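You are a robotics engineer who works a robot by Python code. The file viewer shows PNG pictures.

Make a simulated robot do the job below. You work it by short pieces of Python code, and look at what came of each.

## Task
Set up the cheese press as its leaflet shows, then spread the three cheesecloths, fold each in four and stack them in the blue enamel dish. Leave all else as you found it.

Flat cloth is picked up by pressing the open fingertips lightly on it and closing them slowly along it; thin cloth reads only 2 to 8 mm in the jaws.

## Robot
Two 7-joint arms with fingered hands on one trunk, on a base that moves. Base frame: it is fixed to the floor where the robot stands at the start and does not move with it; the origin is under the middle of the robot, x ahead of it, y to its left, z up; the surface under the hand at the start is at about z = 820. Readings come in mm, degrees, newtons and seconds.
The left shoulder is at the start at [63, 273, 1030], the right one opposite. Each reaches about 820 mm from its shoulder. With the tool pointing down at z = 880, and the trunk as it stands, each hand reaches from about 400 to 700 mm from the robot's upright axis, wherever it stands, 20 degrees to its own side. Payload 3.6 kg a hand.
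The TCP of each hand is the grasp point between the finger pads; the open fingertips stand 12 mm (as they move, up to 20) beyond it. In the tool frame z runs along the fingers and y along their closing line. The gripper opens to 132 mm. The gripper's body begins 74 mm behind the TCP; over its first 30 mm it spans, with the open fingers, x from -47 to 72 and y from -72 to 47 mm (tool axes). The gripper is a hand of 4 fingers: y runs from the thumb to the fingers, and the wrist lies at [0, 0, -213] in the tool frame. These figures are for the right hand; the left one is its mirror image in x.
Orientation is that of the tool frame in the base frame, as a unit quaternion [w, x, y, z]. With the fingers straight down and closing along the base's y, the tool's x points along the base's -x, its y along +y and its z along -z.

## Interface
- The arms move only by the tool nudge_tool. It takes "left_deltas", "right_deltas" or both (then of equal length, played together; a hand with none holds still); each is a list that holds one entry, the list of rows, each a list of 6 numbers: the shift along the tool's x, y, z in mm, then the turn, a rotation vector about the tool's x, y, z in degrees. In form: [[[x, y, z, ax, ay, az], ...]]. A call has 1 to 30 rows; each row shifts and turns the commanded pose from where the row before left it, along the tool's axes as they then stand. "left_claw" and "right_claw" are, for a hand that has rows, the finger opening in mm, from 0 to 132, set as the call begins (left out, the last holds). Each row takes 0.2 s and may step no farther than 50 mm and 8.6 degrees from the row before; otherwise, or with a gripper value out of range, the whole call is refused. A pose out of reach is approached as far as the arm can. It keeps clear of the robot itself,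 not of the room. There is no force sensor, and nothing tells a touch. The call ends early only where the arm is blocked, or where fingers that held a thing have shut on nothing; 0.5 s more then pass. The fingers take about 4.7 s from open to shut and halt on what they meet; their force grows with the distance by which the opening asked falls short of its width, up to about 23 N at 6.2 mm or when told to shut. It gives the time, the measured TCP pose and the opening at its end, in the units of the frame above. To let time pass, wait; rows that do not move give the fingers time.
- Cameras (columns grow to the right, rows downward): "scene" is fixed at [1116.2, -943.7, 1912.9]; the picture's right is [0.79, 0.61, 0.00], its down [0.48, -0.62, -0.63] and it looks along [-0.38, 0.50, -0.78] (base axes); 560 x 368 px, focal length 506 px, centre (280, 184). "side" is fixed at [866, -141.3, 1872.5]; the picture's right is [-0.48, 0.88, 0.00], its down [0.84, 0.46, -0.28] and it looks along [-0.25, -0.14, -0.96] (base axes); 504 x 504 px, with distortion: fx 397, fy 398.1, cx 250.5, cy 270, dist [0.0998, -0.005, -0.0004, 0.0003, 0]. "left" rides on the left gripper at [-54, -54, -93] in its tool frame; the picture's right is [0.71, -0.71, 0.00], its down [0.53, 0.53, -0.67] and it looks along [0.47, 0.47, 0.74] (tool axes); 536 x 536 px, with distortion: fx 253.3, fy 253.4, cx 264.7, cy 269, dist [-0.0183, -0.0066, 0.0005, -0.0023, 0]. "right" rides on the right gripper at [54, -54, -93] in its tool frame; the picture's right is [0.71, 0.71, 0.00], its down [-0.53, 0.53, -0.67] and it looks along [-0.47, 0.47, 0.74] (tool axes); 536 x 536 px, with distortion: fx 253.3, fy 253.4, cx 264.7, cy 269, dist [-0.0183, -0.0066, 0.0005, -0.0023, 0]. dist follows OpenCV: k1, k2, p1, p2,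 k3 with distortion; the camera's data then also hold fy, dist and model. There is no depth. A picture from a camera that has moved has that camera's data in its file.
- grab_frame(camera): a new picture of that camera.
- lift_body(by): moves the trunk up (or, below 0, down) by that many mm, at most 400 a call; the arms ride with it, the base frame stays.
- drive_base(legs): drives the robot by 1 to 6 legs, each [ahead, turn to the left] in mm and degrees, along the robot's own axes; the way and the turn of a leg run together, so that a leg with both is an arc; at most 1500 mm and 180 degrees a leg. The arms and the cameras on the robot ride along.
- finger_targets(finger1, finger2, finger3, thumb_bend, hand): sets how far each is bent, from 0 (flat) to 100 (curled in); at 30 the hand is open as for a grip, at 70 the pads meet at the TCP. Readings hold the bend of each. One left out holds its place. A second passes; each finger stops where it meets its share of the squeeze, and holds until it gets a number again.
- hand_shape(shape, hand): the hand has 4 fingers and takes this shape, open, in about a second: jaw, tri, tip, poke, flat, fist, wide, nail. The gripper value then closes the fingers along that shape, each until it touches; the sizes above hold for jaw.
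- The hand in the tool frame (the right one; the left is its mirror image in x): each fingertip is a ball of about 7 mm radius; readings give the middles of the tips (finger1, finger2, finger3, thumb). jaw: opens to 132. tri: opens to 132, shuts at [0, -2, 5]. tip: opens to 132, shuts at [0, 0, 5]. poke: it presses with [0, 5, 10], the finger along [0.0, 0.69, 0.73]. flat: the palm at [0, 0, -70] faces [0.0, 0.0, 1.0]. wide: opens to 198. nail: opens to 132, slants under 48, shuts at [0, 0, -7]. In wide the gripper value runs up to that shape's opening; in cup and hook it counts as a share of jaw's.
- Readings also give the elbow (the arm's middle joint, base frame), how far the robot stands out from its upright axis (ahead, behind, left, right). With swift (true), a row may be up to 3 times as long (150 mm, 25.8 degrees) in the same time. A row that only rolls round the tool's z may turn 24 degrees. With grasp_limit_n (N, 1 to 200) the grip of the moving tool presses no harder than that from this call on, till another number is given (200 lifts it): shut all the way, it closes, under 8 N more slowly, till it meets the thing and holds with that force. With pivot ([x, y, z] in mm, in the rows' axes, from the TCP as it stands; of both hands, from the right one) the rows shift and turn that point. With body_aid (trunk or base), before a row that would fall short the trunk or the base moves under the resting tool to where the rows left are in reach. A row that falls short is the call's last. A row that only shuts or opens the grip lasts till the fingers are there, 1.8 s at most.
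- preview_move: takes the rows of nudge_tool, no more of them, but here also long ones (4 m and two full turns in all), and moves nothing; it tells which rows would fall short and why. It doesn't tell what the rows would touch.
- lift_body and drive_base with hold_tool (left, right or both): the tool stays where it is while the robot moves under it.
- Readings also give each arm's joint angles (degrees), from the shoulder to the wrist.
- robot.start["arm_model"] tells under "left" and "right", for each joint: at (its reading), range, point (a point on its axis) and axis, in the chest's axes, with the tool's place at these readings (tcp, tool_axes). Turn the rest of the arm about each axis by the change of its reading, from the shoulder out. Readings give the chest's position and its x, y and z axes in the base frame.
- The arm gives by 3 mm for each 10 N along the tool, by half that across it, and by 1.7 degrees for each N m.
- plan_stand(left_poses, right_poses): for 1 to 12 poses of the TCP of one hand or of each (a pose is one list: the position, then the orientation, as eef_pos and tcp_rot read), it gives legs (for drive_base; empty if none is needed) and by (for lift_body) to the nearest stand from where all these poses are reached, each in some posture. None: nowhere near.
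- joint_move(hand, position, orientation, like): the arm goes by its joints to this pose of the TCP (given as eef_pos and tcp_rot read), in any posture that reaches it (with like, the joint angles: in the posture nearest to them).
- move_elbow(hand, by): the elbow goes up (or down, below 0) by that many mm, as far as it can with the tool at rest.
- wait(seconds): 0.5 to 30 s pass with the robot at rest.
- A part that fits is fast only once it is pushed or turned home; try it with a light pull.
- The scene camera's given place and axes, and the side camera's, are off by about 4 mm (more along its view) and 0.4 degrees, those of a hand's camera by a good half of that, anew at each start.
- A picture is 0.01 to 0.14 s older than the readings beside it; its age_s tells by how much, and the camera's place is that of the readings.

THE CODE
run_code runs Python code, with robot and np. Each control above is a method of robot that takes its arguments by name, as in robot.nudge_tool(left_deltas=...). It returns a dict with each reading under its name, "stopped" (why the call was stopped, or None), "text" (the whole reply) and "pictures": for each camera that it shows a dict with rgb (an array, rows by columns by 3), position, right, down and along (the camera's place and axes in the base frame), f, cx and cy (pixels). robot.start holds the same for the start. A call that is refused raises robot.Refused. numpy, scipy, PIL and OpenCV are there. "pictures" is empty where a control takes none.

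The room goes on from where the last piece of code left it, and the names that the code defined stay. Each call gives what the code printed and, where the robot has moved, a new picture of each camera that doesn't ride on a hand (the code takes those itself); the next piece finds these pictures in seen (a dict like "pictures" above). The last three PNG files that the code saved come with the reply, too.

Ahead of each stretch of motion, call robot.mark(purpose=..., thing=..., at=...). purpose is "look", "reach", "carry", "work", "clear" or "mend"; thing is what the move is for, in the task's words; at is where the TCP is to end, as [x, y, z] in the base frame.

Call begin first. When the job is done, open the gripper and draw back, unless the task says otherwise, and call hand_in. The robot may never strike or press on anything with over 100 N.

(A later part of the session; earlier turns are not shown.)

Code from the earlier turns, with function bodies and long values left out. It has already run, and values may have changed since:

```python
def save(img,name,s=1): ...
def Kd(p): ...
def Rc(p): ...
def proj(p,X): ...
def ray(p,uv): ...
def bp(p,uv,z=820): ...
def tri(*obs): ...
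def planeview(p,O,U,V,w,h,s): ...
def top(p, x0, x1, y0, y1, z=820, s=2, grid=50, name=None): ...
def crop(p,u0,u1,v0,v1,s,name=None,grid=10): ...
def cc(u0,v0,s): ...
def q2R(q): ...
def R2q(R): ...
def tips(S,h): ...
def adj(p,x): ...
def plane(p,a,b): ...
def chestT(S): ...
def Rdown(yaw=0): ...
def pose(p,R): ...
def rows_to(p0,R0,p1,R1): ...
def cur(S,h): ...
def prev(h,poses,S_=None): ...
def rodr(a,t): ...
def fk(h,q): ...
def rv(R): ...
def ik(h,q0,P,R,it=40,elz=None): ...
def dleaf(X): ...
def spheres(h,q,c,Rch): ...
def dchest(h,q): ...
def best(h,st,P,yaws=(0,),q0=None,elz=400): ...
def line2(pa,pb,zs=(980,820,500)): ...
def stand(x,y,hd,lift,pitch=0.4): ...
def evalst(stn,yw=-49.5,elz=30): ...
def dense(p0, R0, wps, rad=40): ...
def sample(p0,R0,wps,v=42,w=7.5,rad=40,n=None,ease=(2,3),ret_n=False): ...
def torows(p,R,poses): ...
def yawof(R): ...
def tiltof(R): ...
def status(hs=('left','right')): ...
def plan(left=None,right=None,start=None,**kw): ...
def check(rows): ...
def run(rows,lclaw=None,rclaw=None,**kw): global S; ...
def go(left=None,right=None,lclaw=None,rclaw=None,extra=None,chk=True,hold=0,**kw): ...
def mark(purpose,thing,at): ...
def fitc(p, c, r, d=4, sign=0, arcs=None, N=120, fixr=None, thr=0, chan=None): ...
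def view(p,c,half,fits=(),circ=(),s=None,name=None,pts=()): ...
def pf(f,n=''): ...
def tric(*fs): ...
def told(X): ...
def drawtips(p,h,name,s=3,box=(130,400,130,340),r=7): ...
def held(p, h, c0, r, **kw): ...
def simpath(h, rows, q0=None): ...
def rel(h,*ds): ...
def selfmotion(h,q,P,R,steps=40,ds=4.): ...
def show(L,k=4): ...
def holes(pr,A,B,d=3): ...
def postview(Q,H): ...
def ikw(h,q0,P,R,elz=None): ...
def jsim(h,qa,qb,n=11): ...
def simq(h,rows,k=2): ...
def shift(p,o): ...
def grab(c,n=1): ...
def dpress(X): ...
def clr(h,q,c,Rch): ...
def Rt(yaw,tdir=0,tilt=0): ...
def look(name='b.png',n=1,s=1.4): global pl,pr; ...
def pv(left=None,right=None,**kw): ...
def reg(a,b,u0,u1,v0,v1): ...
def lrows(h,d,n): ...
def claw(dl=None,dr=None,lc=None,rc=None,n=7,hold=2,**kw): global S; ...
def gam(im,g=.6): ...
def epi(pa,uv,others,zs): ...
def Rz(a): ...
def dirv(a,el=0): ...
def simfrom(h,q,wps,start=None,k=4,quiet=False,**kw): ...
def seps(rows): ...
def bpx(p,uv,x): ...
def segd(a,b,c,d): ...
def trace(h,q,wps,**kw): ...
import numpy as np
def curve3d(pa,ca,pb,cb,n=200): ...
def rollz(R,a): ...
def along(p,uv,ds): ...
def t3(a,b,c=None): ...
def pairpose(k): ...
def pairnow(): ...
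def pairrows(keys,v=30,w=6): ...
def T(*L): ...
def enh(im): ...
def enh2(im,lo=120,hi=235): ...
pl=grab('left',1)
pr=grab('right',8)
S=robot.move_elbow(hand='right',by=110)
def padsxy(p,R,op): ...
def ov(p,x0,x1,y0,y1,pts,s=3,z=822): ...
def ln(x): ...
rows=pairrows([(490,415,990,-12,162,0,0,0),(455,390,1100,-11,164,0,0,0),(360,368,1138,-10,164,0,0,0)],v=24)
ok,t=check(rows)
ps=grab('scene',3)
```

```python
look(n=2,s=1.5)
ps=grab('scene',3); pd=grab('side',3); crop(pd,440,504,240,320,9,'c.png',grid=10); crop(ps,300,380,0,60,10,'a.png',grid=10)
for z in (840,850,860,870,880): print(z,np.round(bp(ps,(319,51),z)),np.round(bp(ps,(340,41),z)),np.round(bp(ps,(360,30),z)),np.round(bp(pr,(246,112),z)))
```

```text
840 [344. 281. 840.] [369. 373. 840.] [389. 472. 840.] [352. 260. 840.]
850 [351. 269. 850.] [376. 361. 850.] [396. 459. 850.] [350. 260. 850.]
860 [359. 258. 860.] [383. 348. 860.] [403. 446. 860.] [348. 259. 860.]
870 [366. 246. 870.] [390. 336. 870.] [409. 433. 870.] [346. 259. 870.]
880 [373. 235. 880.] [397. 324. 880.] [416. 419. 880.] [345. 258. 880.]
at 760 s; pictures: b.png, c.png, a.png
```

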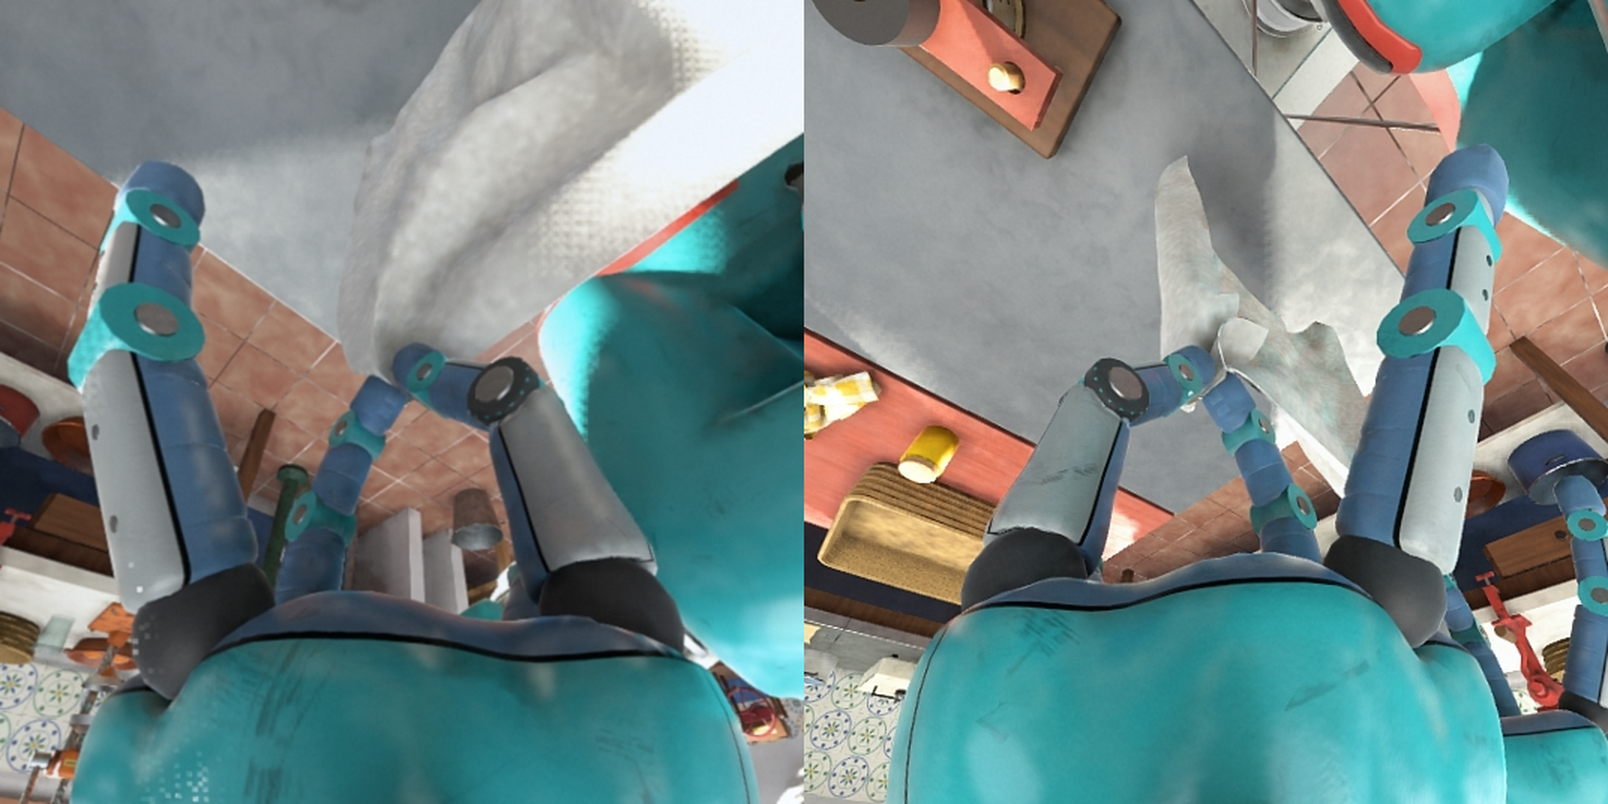

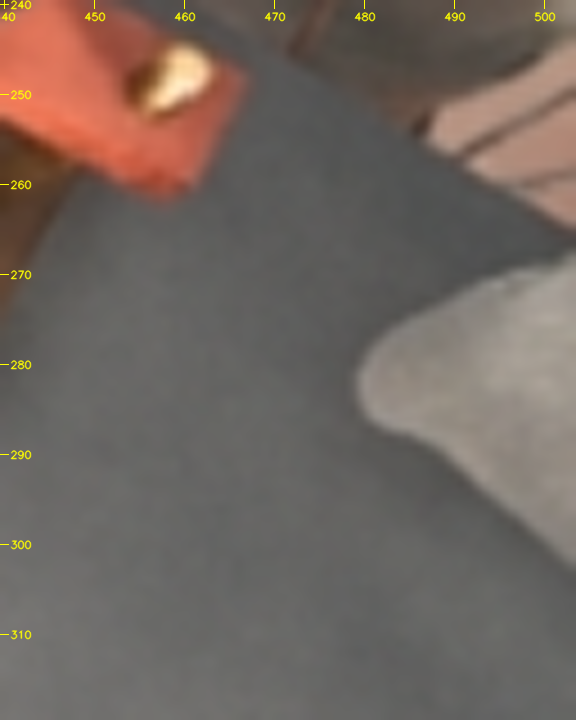

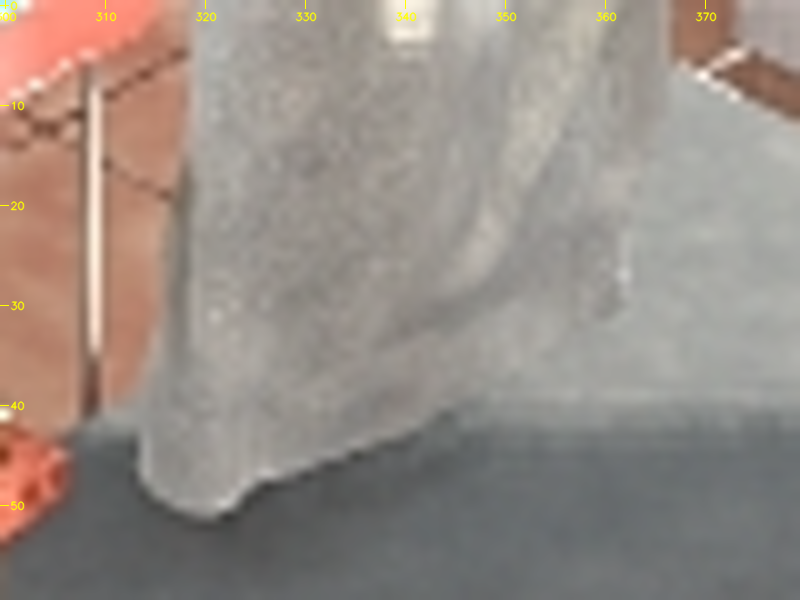

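```python
def l2(x): return 368-(x-360)*0.176
mark('work','white cheesecloth',[612,241,948])
rows=pairrows([(x,l2(x),z,-10,s,t,0,0) for x,z,s,t in[(388,1111,164,0),(428,1089,165,0),(478,1061,165,1),(552,1008,166,4),(626,948,166,8)]],v=18)
ok,t=check(rows); print(ok,t); simq('right',rows['right'],5)
if ok: run(rows); status()
look(n=2,s=1.5)
ps=grab('scene',3); pd=grab('side',3); crop(ps,300,440,10,110,7,'a.png',grid=10); crop(pd,414,504,270,420,6,'c.png',grid=10)
```

```text
True every row is in reach
[ 349  285 1133] [118  25 -61  98 119 -98  17] [ 358    1 1291] 194 0
[ 416  274 1088] [112  24 -66  93 111 -97   7] [ 373   -8 1257] 172 0
[ 489  261 1044] [107  23 -71  82 103 -94  -5] [ 383   -8 1227] 152 0
[558 249 992] [103  19 -76  70  96 -89 -15] [ 391    4 1195] 135 0
[612 239 948] [100  14 -79  57  91 -84 -24] [ 394   25 1167] 115 0
left [641.4 403.  948.7] yaw -10.2 tilt [ 8.2 -1.5] open 0.0 q [ 93  51 -82  87 -87  79 -37] elb [ 450  649 1187] leafclr 301
right [612.8 242.3 947.9] yaw -9.7 tilt [ 8.1 -1.2] open 0.0 q [100  13 -79  57  91 -84 -24] elb [ 394   27 1169] leafclr 116
t 764.3 base [71.0, 286.3, -7.8] chest [80.3, 282.4, 1117.5] stopped None
at 764 s; pictures: scene, side, b.png, a.png, c.png
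```

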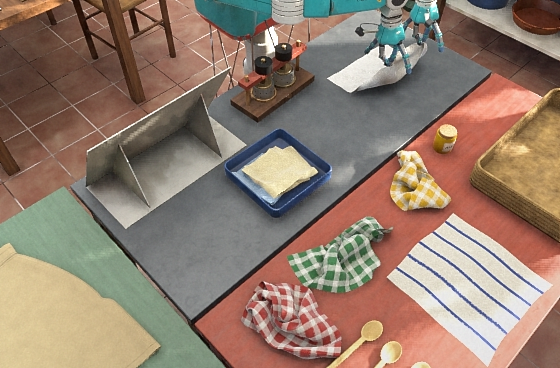

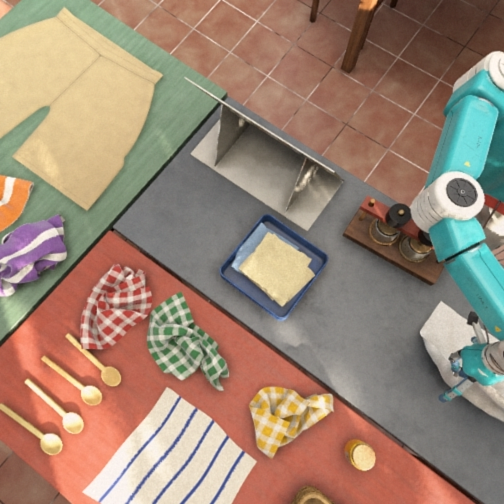

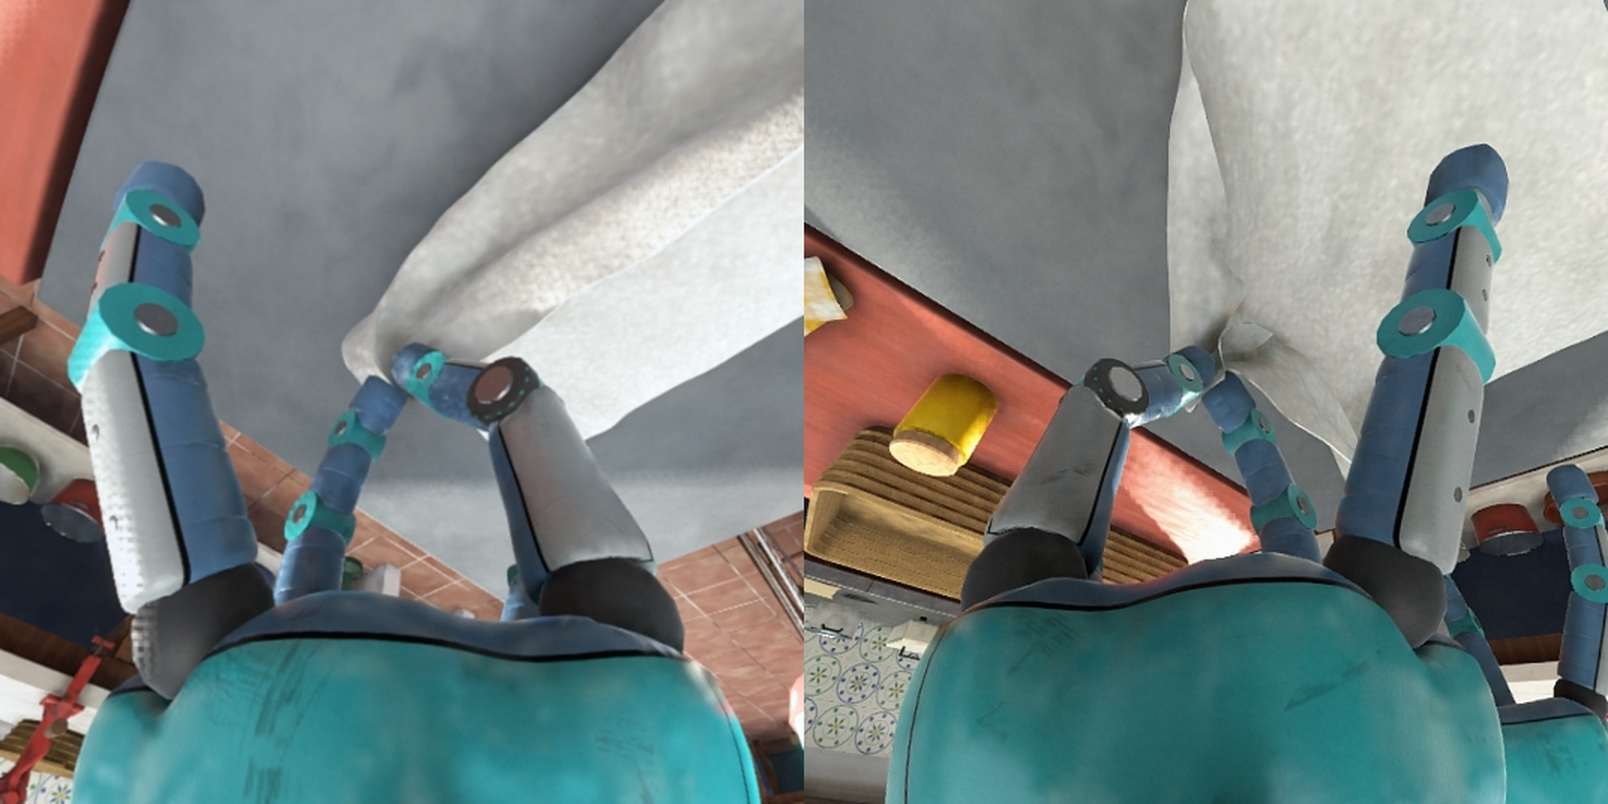

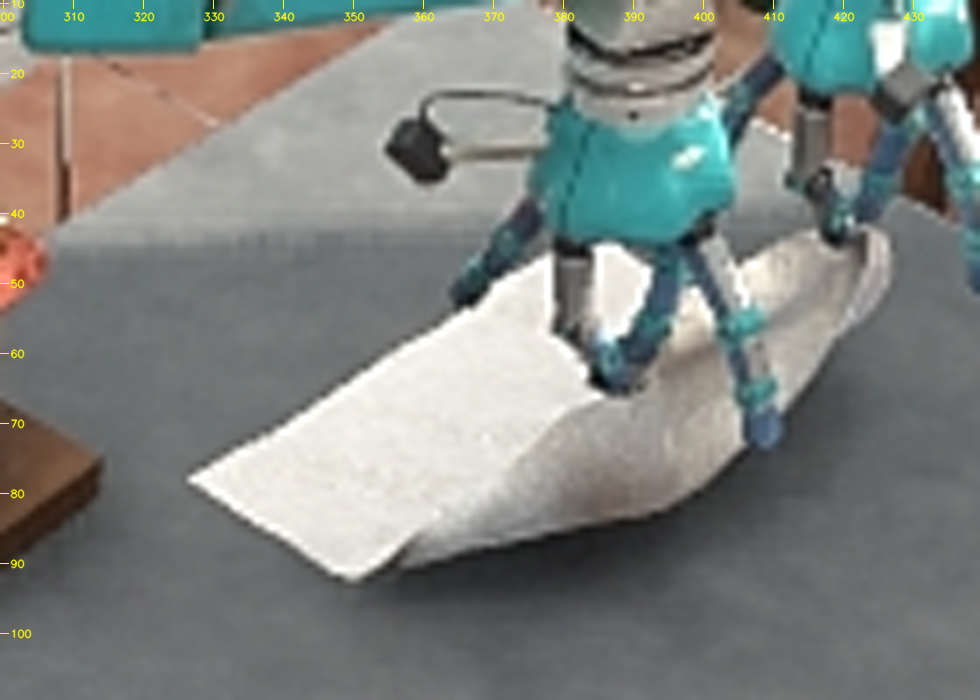

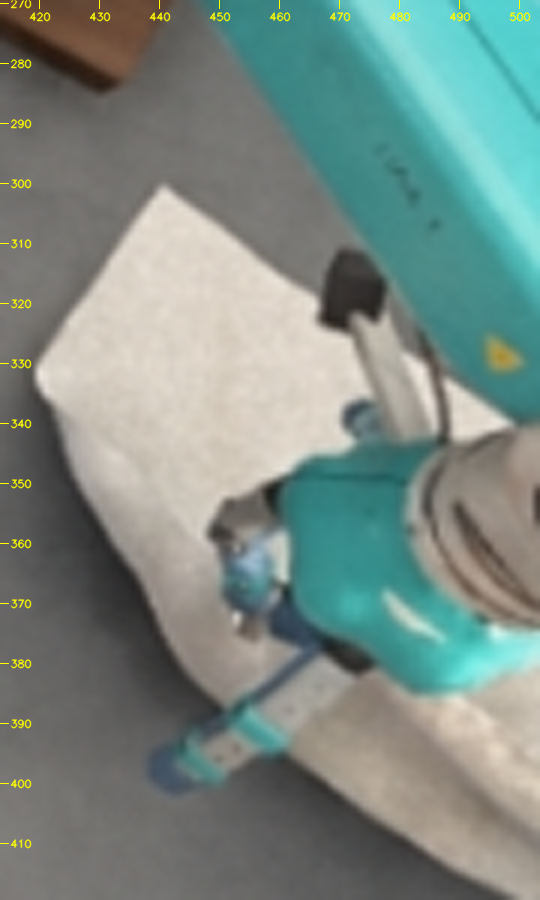

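```python
a=top(pl,360,700,160,560,z=822,s=2,grid=20); b=top(pr,360,700,160,560,z=822,s=2,grid=20)
save(np.hstack([a,b]),'a.png')
a=top(ps,360,700,160,560,z=822,s=2,grid=20); b=top(pd,360,700,160,560,z=822,s=2,grid=20)
save(np.hstack([a,b]),'b.png')
crop(pl,280,480,200,340,5,'c.png',grid=20)
```

```text
at 764 s; pictures: a.png, b.png, c.png
```

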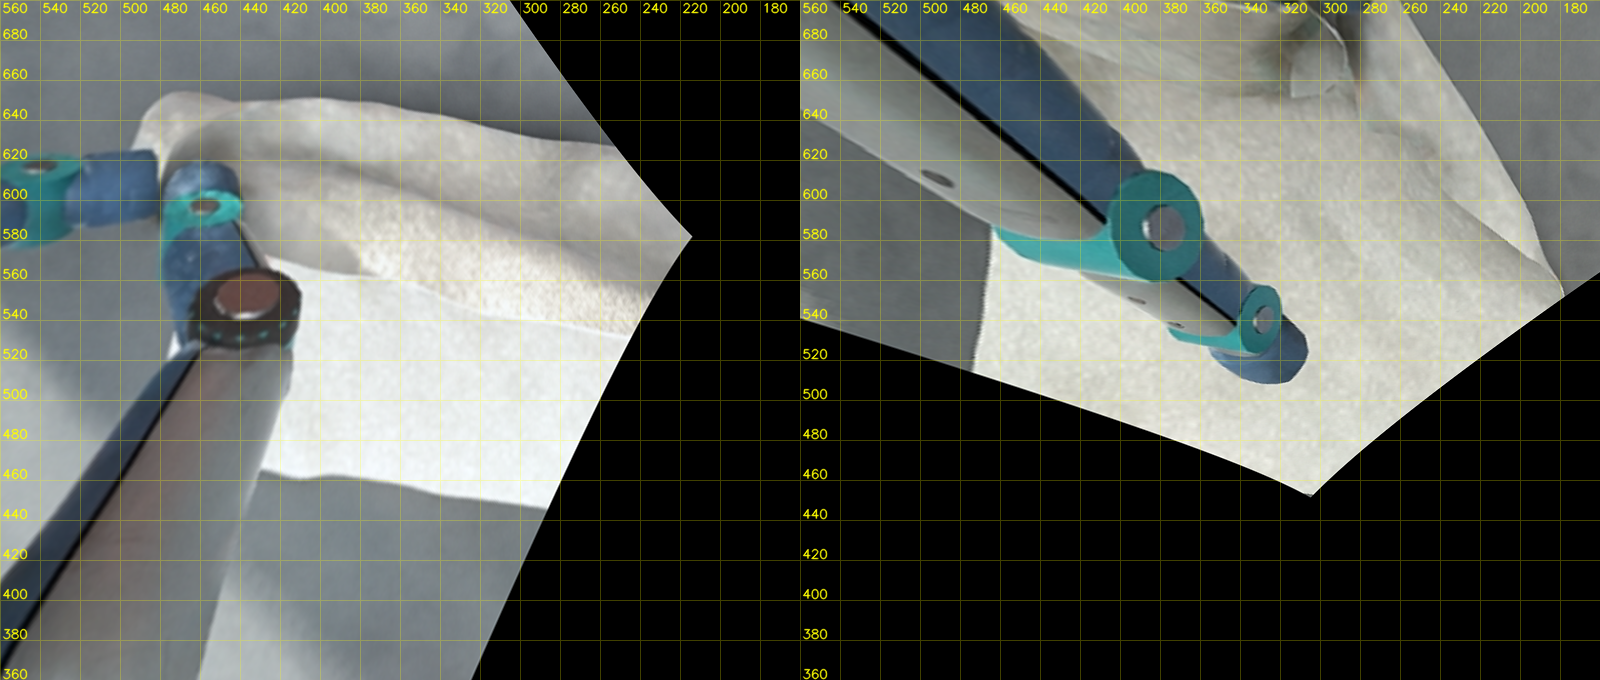

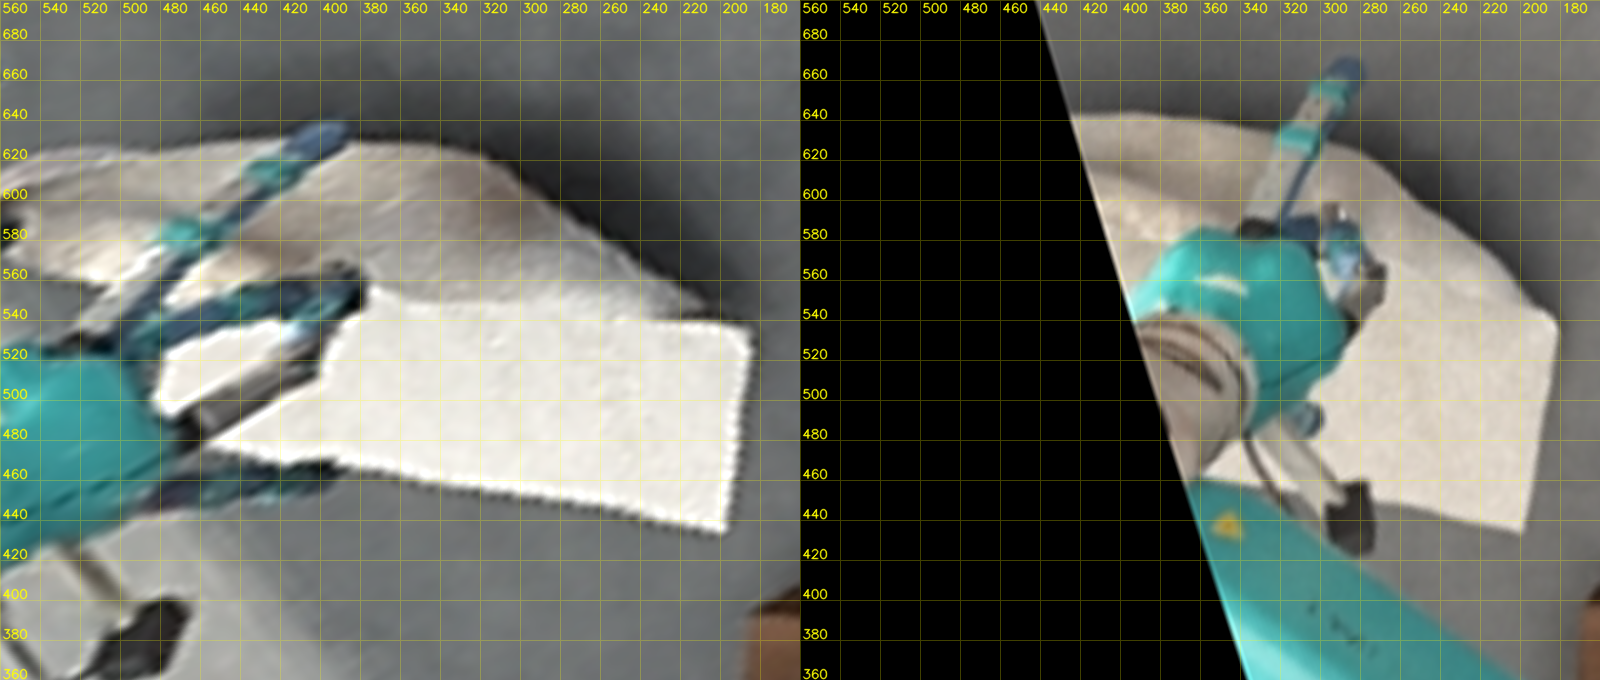

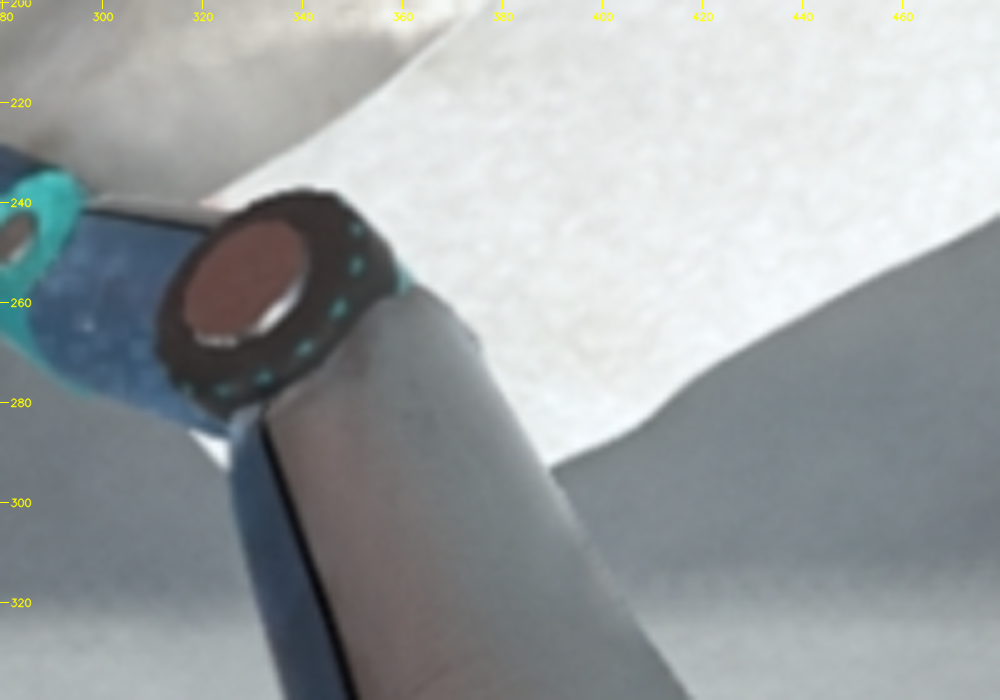

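```python
mark('work','white cheesecloth',[690,230,955])
rows=pairrows([(665,318,957,-9,166,13,0,0),(702,313,955,-8,167,18,0,0)],v=14)
ok,t=check(rows); print(ok,t); simq('right',rows['right'],3)
if ok: run(rows); status()
look(n=2,s=1.5)
ps=grab('scene',3); pd=grab('side',3)
a=top(ps,400,740,140,540,z=822,s=2,grid=20); b=top(pl,400,740,140,540,z=822,s=2,grid=20)
save(np.hstack([a,b]),'a.png')
crop(ps,310,460,20,120,7,'c.png',grid=10)
```

```text
True every row is in reach
[617 242 950] [100  13 -79  55  91 -84 -26] [ 394   30 1168] 116 0
[651 236 957] [101  10 -80  46  89 -81 -31] [ 392   47 1168] 116 0
[686 231 956] [101   5 -81  35  87 -77 -39] [ 388   70 1161] 109 0
[690 230 955] [101   5 -81  33  87 -77 -40] [ 387   74 1160] 107 0
left [713.8 395.6 955.4] yaw -7.8 tilt [17.7 -2.4] open 0.0 q [ 93  46 -83  74 -93  73 -40] elb [ 459  623 1180] leafclr 340
right [689.9 229.8 954.5] yaw -8.1 tilt [17.9 -2.7] open 0.0 q [101   5 -80  34  85 -77 -39] elb [ 388   71 1160] leafclr 107
t 766.9 base [71.0, 286.3, -7.8] chest [80.4, 282.2, 1117.5] stopped None
at 767 s; pictures: scene, side, b.png, a.png, c.png
```

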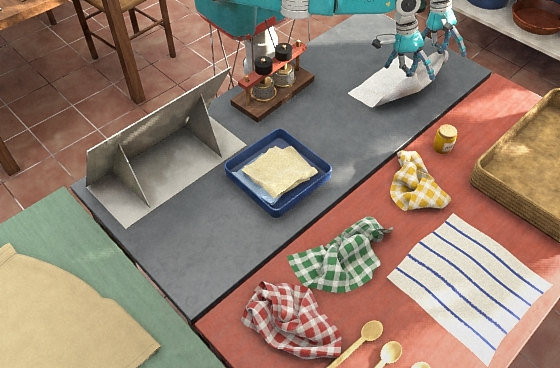

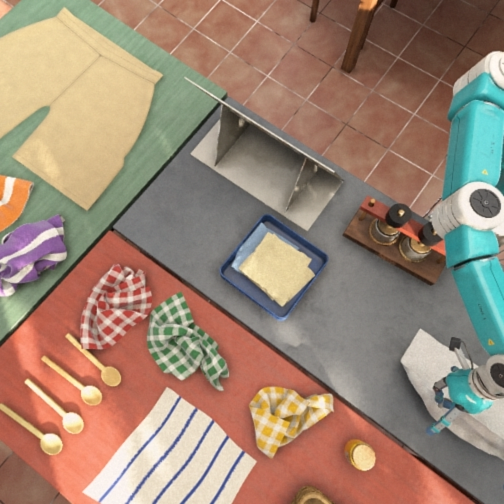

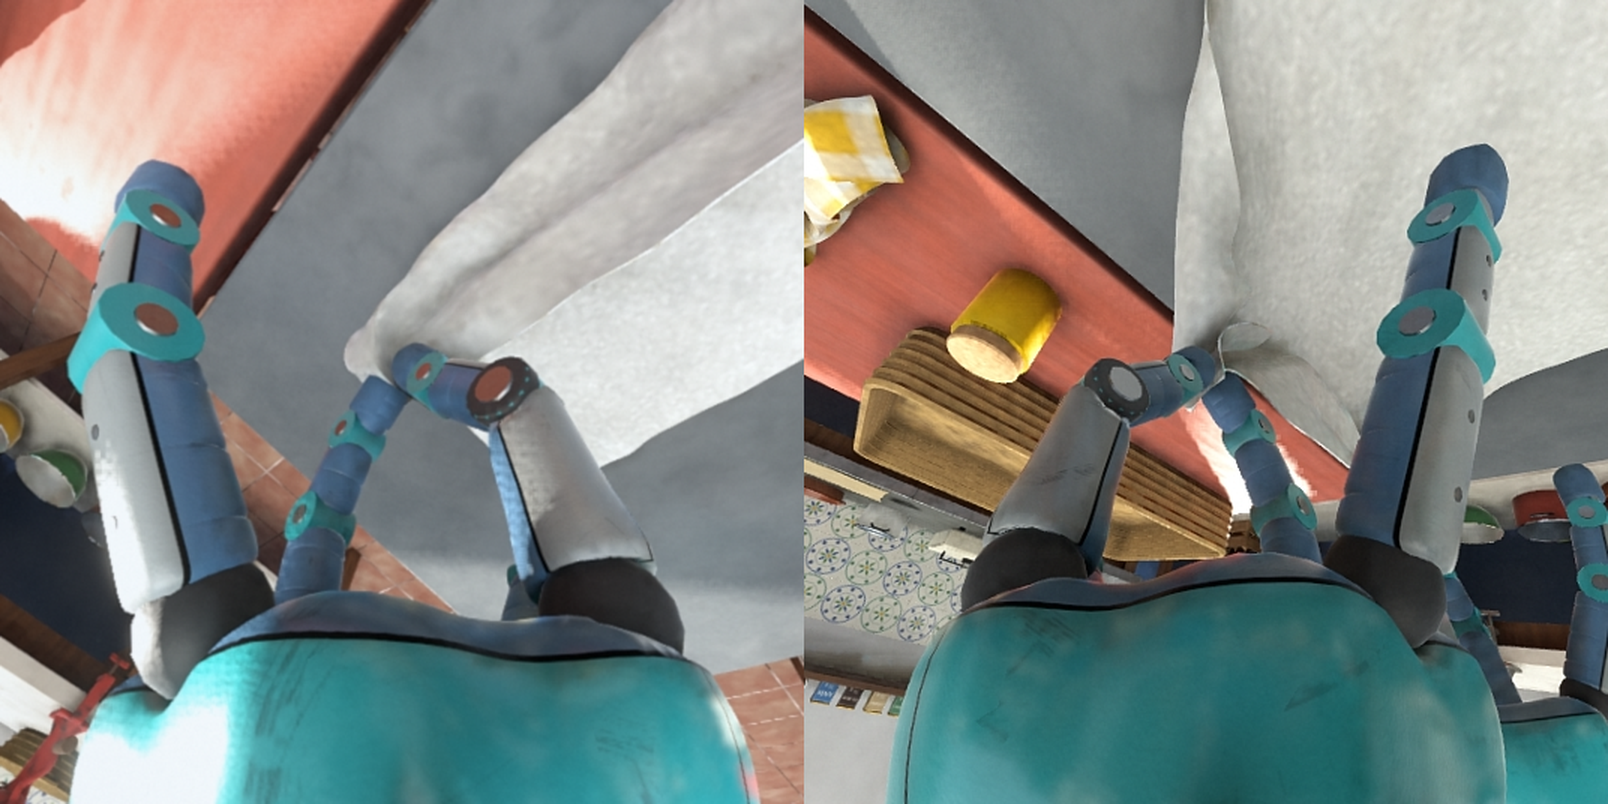

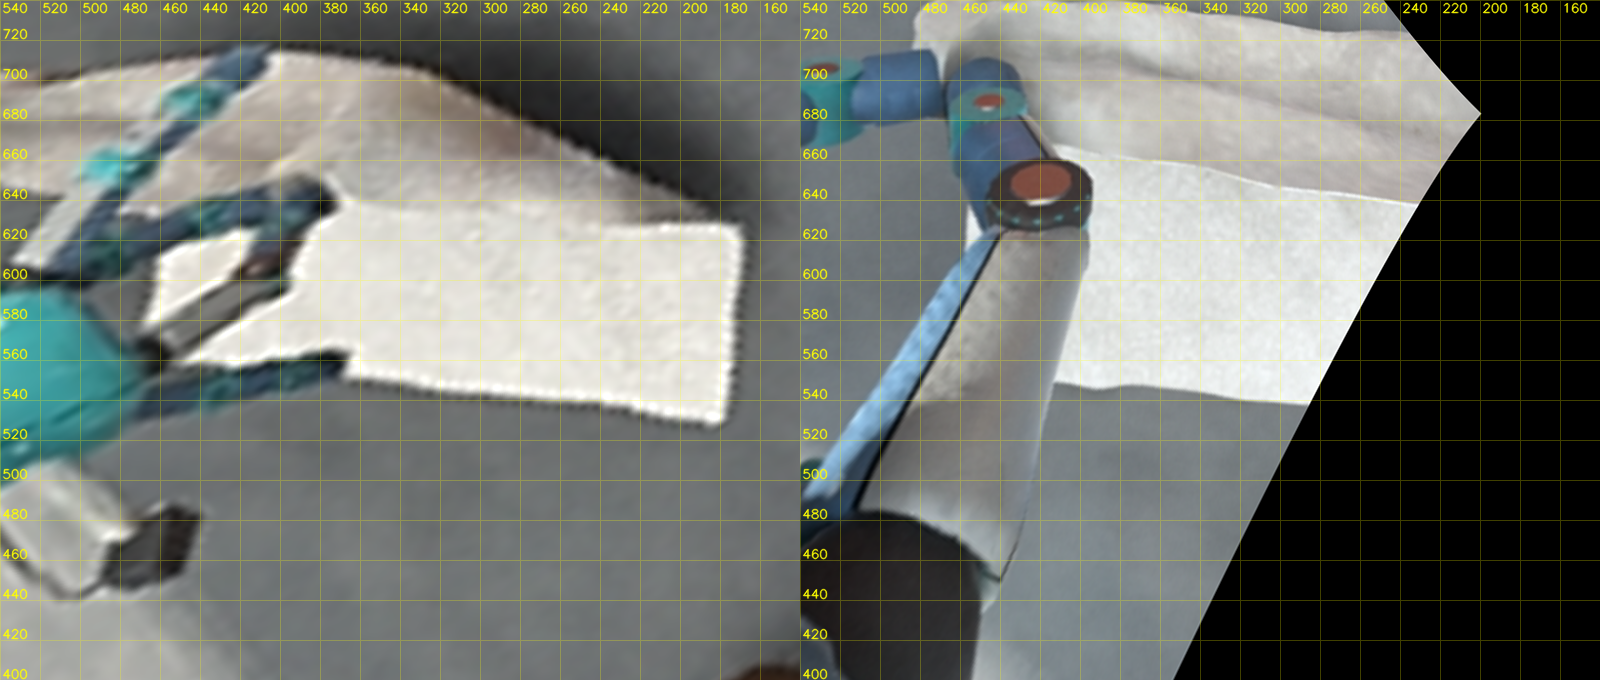

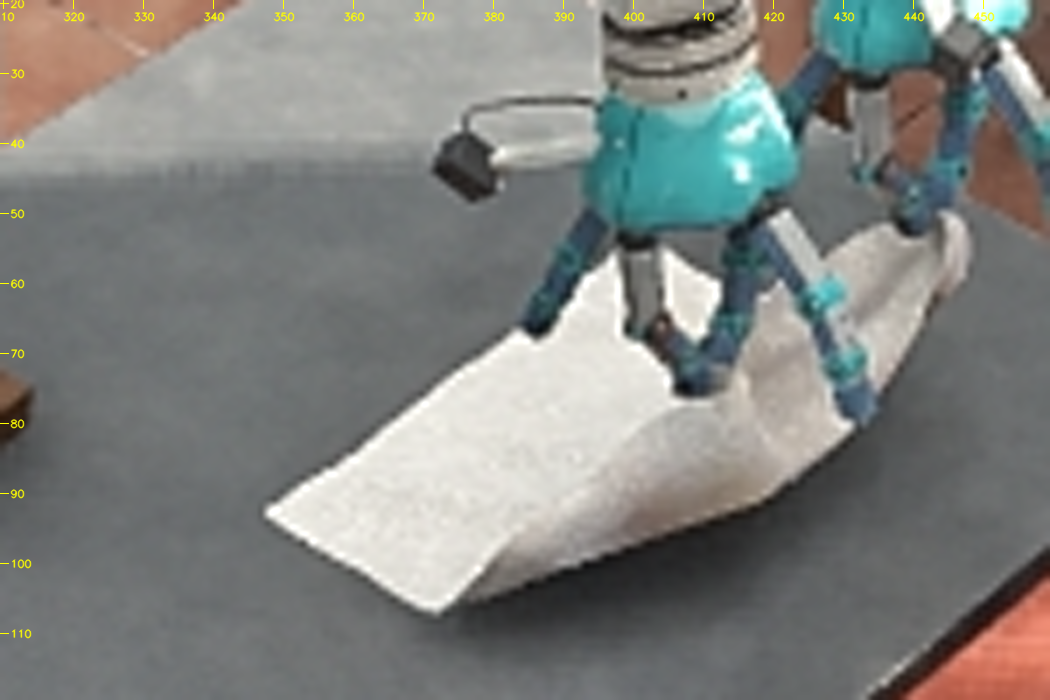

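```python
for P,R in [((612,320,831),Rt(-6,-6,6)),((605,320,831),Rt(-6,-6,6)),((600,320,831),Rt(-6,-6,5)),((605,320,831),Rt(-2,-2,7))]:
    r=pv(right=[(P,R)],v=40); simq('right',r['right'],30)
print(np.round(bp(ps,(347.3,92.6),822)),np.round(bp(pd,(421,328),822)))
crop(pd,390,504,310,450,6,'a.png',grid=10)
print(robot.start['arm_model']['right']['range'])
```

```text
7 right hand would fall short: row 4, 5, 6, 7 (row 4: the arm would meet the robot's body; short by 36.0 mm and 3.0 degrees; no clear posture reaches the last pose from here; it does with the base 100.0 mm ahead and 0.0 to the left; it does with the tool turned by [9.0, -12.0, 1.0] degrees about the base axes; with body_aid the robot looks for a place from which the rows are in reach)
[684 237 945] [100   4 -80  34  85 -77 -39] [ 388   76 1153] 101 0
[612 320 831] [ 94 -19 -81   9  90 -76 -46] [ 341  173 1088] 35 4
7 right hand would fall short: row 4, 5, 6, 7 (row 4: the arm would meet the robot's body; short by 20.0 mm and 1.0 degrees; the last pose is in reach with the trunk moved by -300.0 mm; with body_aid the robot looks for a place from which the rows are in reach)
[683 237 945] [100   4 -80  35  85 -77 -38] [ 388   75 1154] 101 0
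[605 320 831] [ 93 -13 -80  21  87 -76 -40] [ 357  148 1090] 37 0
7 right hand would fall short: row 4, 5, 6, 7 (row 4: the arm would meet the robot's body; short by 12.0 mm and 1.0 degrees; the last pose is in reach with the trunk moved by -300.0 mm; with body_aid the robot looks for a place from which the rows are in reach)
[683 237 945] [100   4 -80  35  85 -77 -38] [ 388   74 1154] 101 0
[600 320 831] [ 93 -12 -80  23  88 -77 -38] [ 360  142 1090] 37 0
7 right hand would fall short: row 4, 5, 6, 7 (row 4: the arm would meet the robot's body; short by 5.0 mm and 0.0 degrees; the last pose is in reach with the trunk moved by -300.0 mm; with body_aid the robot looks for a place from which the rows are in reach)
[683 237 945] [100   4 -80  35  85 -77 -38] [ 388   74 1154] 101 0
[605 320 831] [ 92 -10 -81  27  87 -76 -40] [ 364  133 1091] 38 0
[528. 180. 822.] [526. 182. 822.]
[[-66.0, 170.0], [-23.0, 147.0], [-147.0, 147.0], [2.0, 144.0], [-164.0, 164.0], [-115.0, 115.0], [-172.0, 172.0]]
at 767 s; pictures: scene, side, a.png
```

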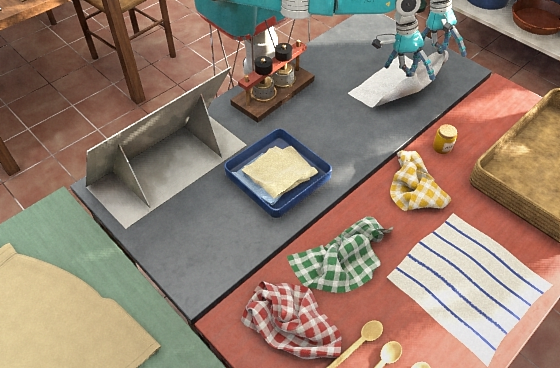

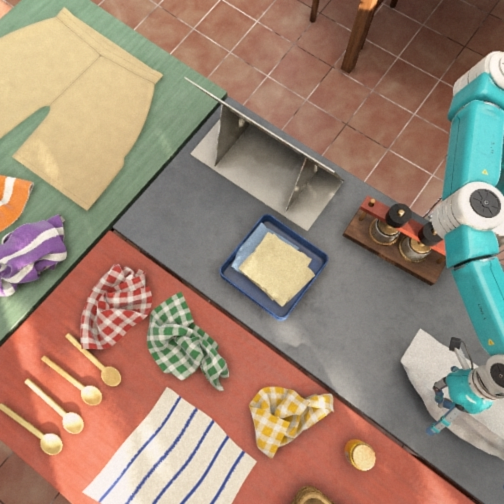

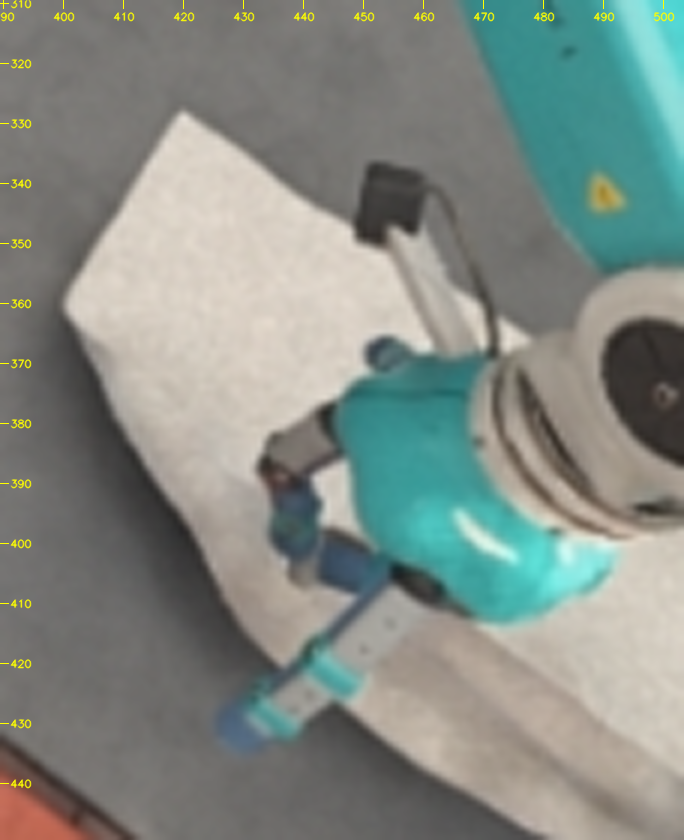

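```python
mark('carry','white cheesecloth',[690,230,1039])
S=robot.lift_body(by=84); status()
def l3(x): return 190+(688-x)*0.14
rows=pairrows([(650,285,1105,-8,166,10,0,0),(560,238,1130,-8,165,3,0,0),(485,l3(485),1126,-8,165,0,0,0)],v=22)
ok,t=check(rows); print(ok,t); simq('right',rows['right'],3); simq('left',rows['left'],6)
```

```text
left [ 715.2  395.6 1038.7] yaw -7.8 tilt [17.6 -2.4] open 0.0 q [ 88  43 -76  72 -97  76 -42] elb [ 455  620 1248] leafclr 365
right [ 690.6  229.2 1038.2] yaw -8.2 tilt [17.8 -2.4] open 0.0 q [ 91  -2 -44  29  49 -86 -46] elb [ 378   88 1209] leafclr 156
t 768.8 base [71.0, 286.3, -7.8] chest [75.8, 283.0, 1201.6] stopped None
True every row is in reach
[ 687  228 1045] [ 92  -2 -44  29  49 -88 -46] [ 380   88 1213] 160 0
[ 656  212 1092] [  91    5  -41   42   53 -101  -43] [ 387   54 1220] 167 0
[ 611  187 1117] [  87   11  -37   59   58 -113  -36] [ 391   12 1208] 156 0
[ 554  159 1130] [  88   25  -47   77   80 -113  -23] [ 386  -54 1227] 119 0
[ 495  141 1129] [  85   32  -49   93   90 -113  -12] [ 374  -97 1228] 93 0
[ 474  137 1126] [  84   34  -49   99   93 -113   -9] [ 370 -109 1225] 85 0
[ 712  394 1045] [ 89  43 -76  72 -96  77 -42] [ 457  619 1250] 365 0
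[ 634  351 1117] [ 97  42 -73  77 -85  92 -35] [ 454  598 1291] 338 0
[ 518  304 1129] [ 99  40 -70  93 -76  96 -15] [ 453  585 1304] 267 0
[ 496  300 1126] [ 99  40 -69  97 -75  95 -11] [ 453  584 1304] 254 0
at 769 s; pictures: scene, side
```

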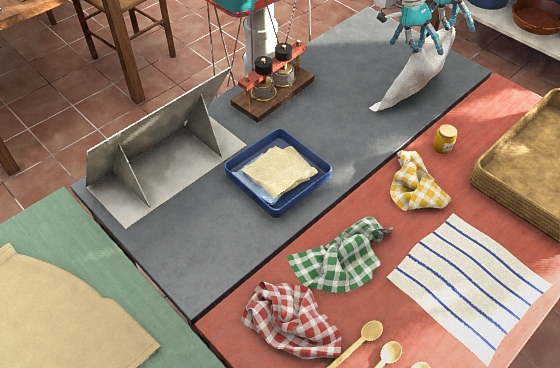

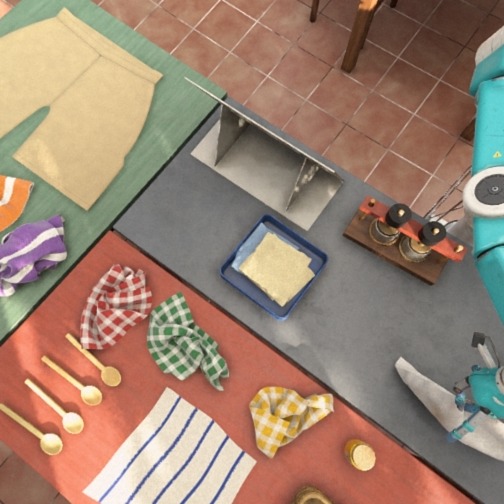

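```python
mark('carry','white cheesecloth',[474,137,1126])
run(rows); status()
mark('work','white cheesecloth',[676,108,953])
rows=pairrows([(x,l3(x),z,-8,s,t,0,0) for x,z,s,t in[(512,1104,165,1),(556,1074,165,3),(622,1017,166,8),(688,953,166,14)]],v=17)
ok,t=check(rows); print(ok,t); simq('right',rows['right'],5)
if ok: run(rows); status()
look(n=2,s=1.5)
ps=grab('scene',3); pd=grab('side',3)
a=top(ps,440,740,20,420,z=822,s=2,grid=20); b=top(pd,440,740,20,420,z=822,s=2,grid=20)
save(np.hstack([a,b]),'a.png')
a=top(pl,440,740,20,420,z=822,s=2,grid=20); b=top(pr,440,740,20,420,z=822,s=2,grid=20)
save(np.hstack([a,b]),'c.png')
```

```text
left [ 494.6  300.2 1127. ] yaw -8.3 tilt [ 0.3 -0.1] open 0.0 q [100  40 -69  98 -75  95 -11] elb [ 451  585 1306] leafclr 256
right [ 472.9  137.1 1127.7] yaw -8.1 tilt [-0.  -0.1] open 0.0 q [  91   39  -58   99   99 -105   -9] elb [ 362 -118 1265] leafclr 117
t 772.4 base [71.0, 286.3, -7.8] chest [74.5, 283.0, 1201.0] stopped None
True every row is in reach
[ 477  136 1124] [  90   39  -58   98   98 -104  -10] [ 362 -119 1261] 114 0
[ 540  127 1078] [ 88  35 -63  87  89 -99 -21] [ 369 -107 1238] 98 0
[ 603  118 1023] [ 85  31 -67  74  81 -91 -30] [ 377  -87 1214] 87 0
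[664 110 966] [ 82  23 -70  57  74 -80 -39] [ 383  -53 1186] 92 0
[676 108 953] [ 82  21 -71  53  73 -77 -42] [ 384  -43 1180] 97 0
left [699.9 273.6 952.2] yaw -7.9 tilt [13.9 -1.8] open 0.0 q [ 87  19 -81  50 -98  73 -41] elb [ 458  496 1200] leafclr 276
right [676.9 108.6 952.6] yaw -8.0 tilt [13.8 -2.2] open 0.0 q [ 83  21 -72  53  74 -77 -41] elb [ 384  -43 1184] leafclr 99
t 776.6 base [71.0, 286.3, -7.8] chest [74.7, 283.0, 1200.5] stopped None
at 777 s; pictures: scene, side, b.png, a.png, c.png
```

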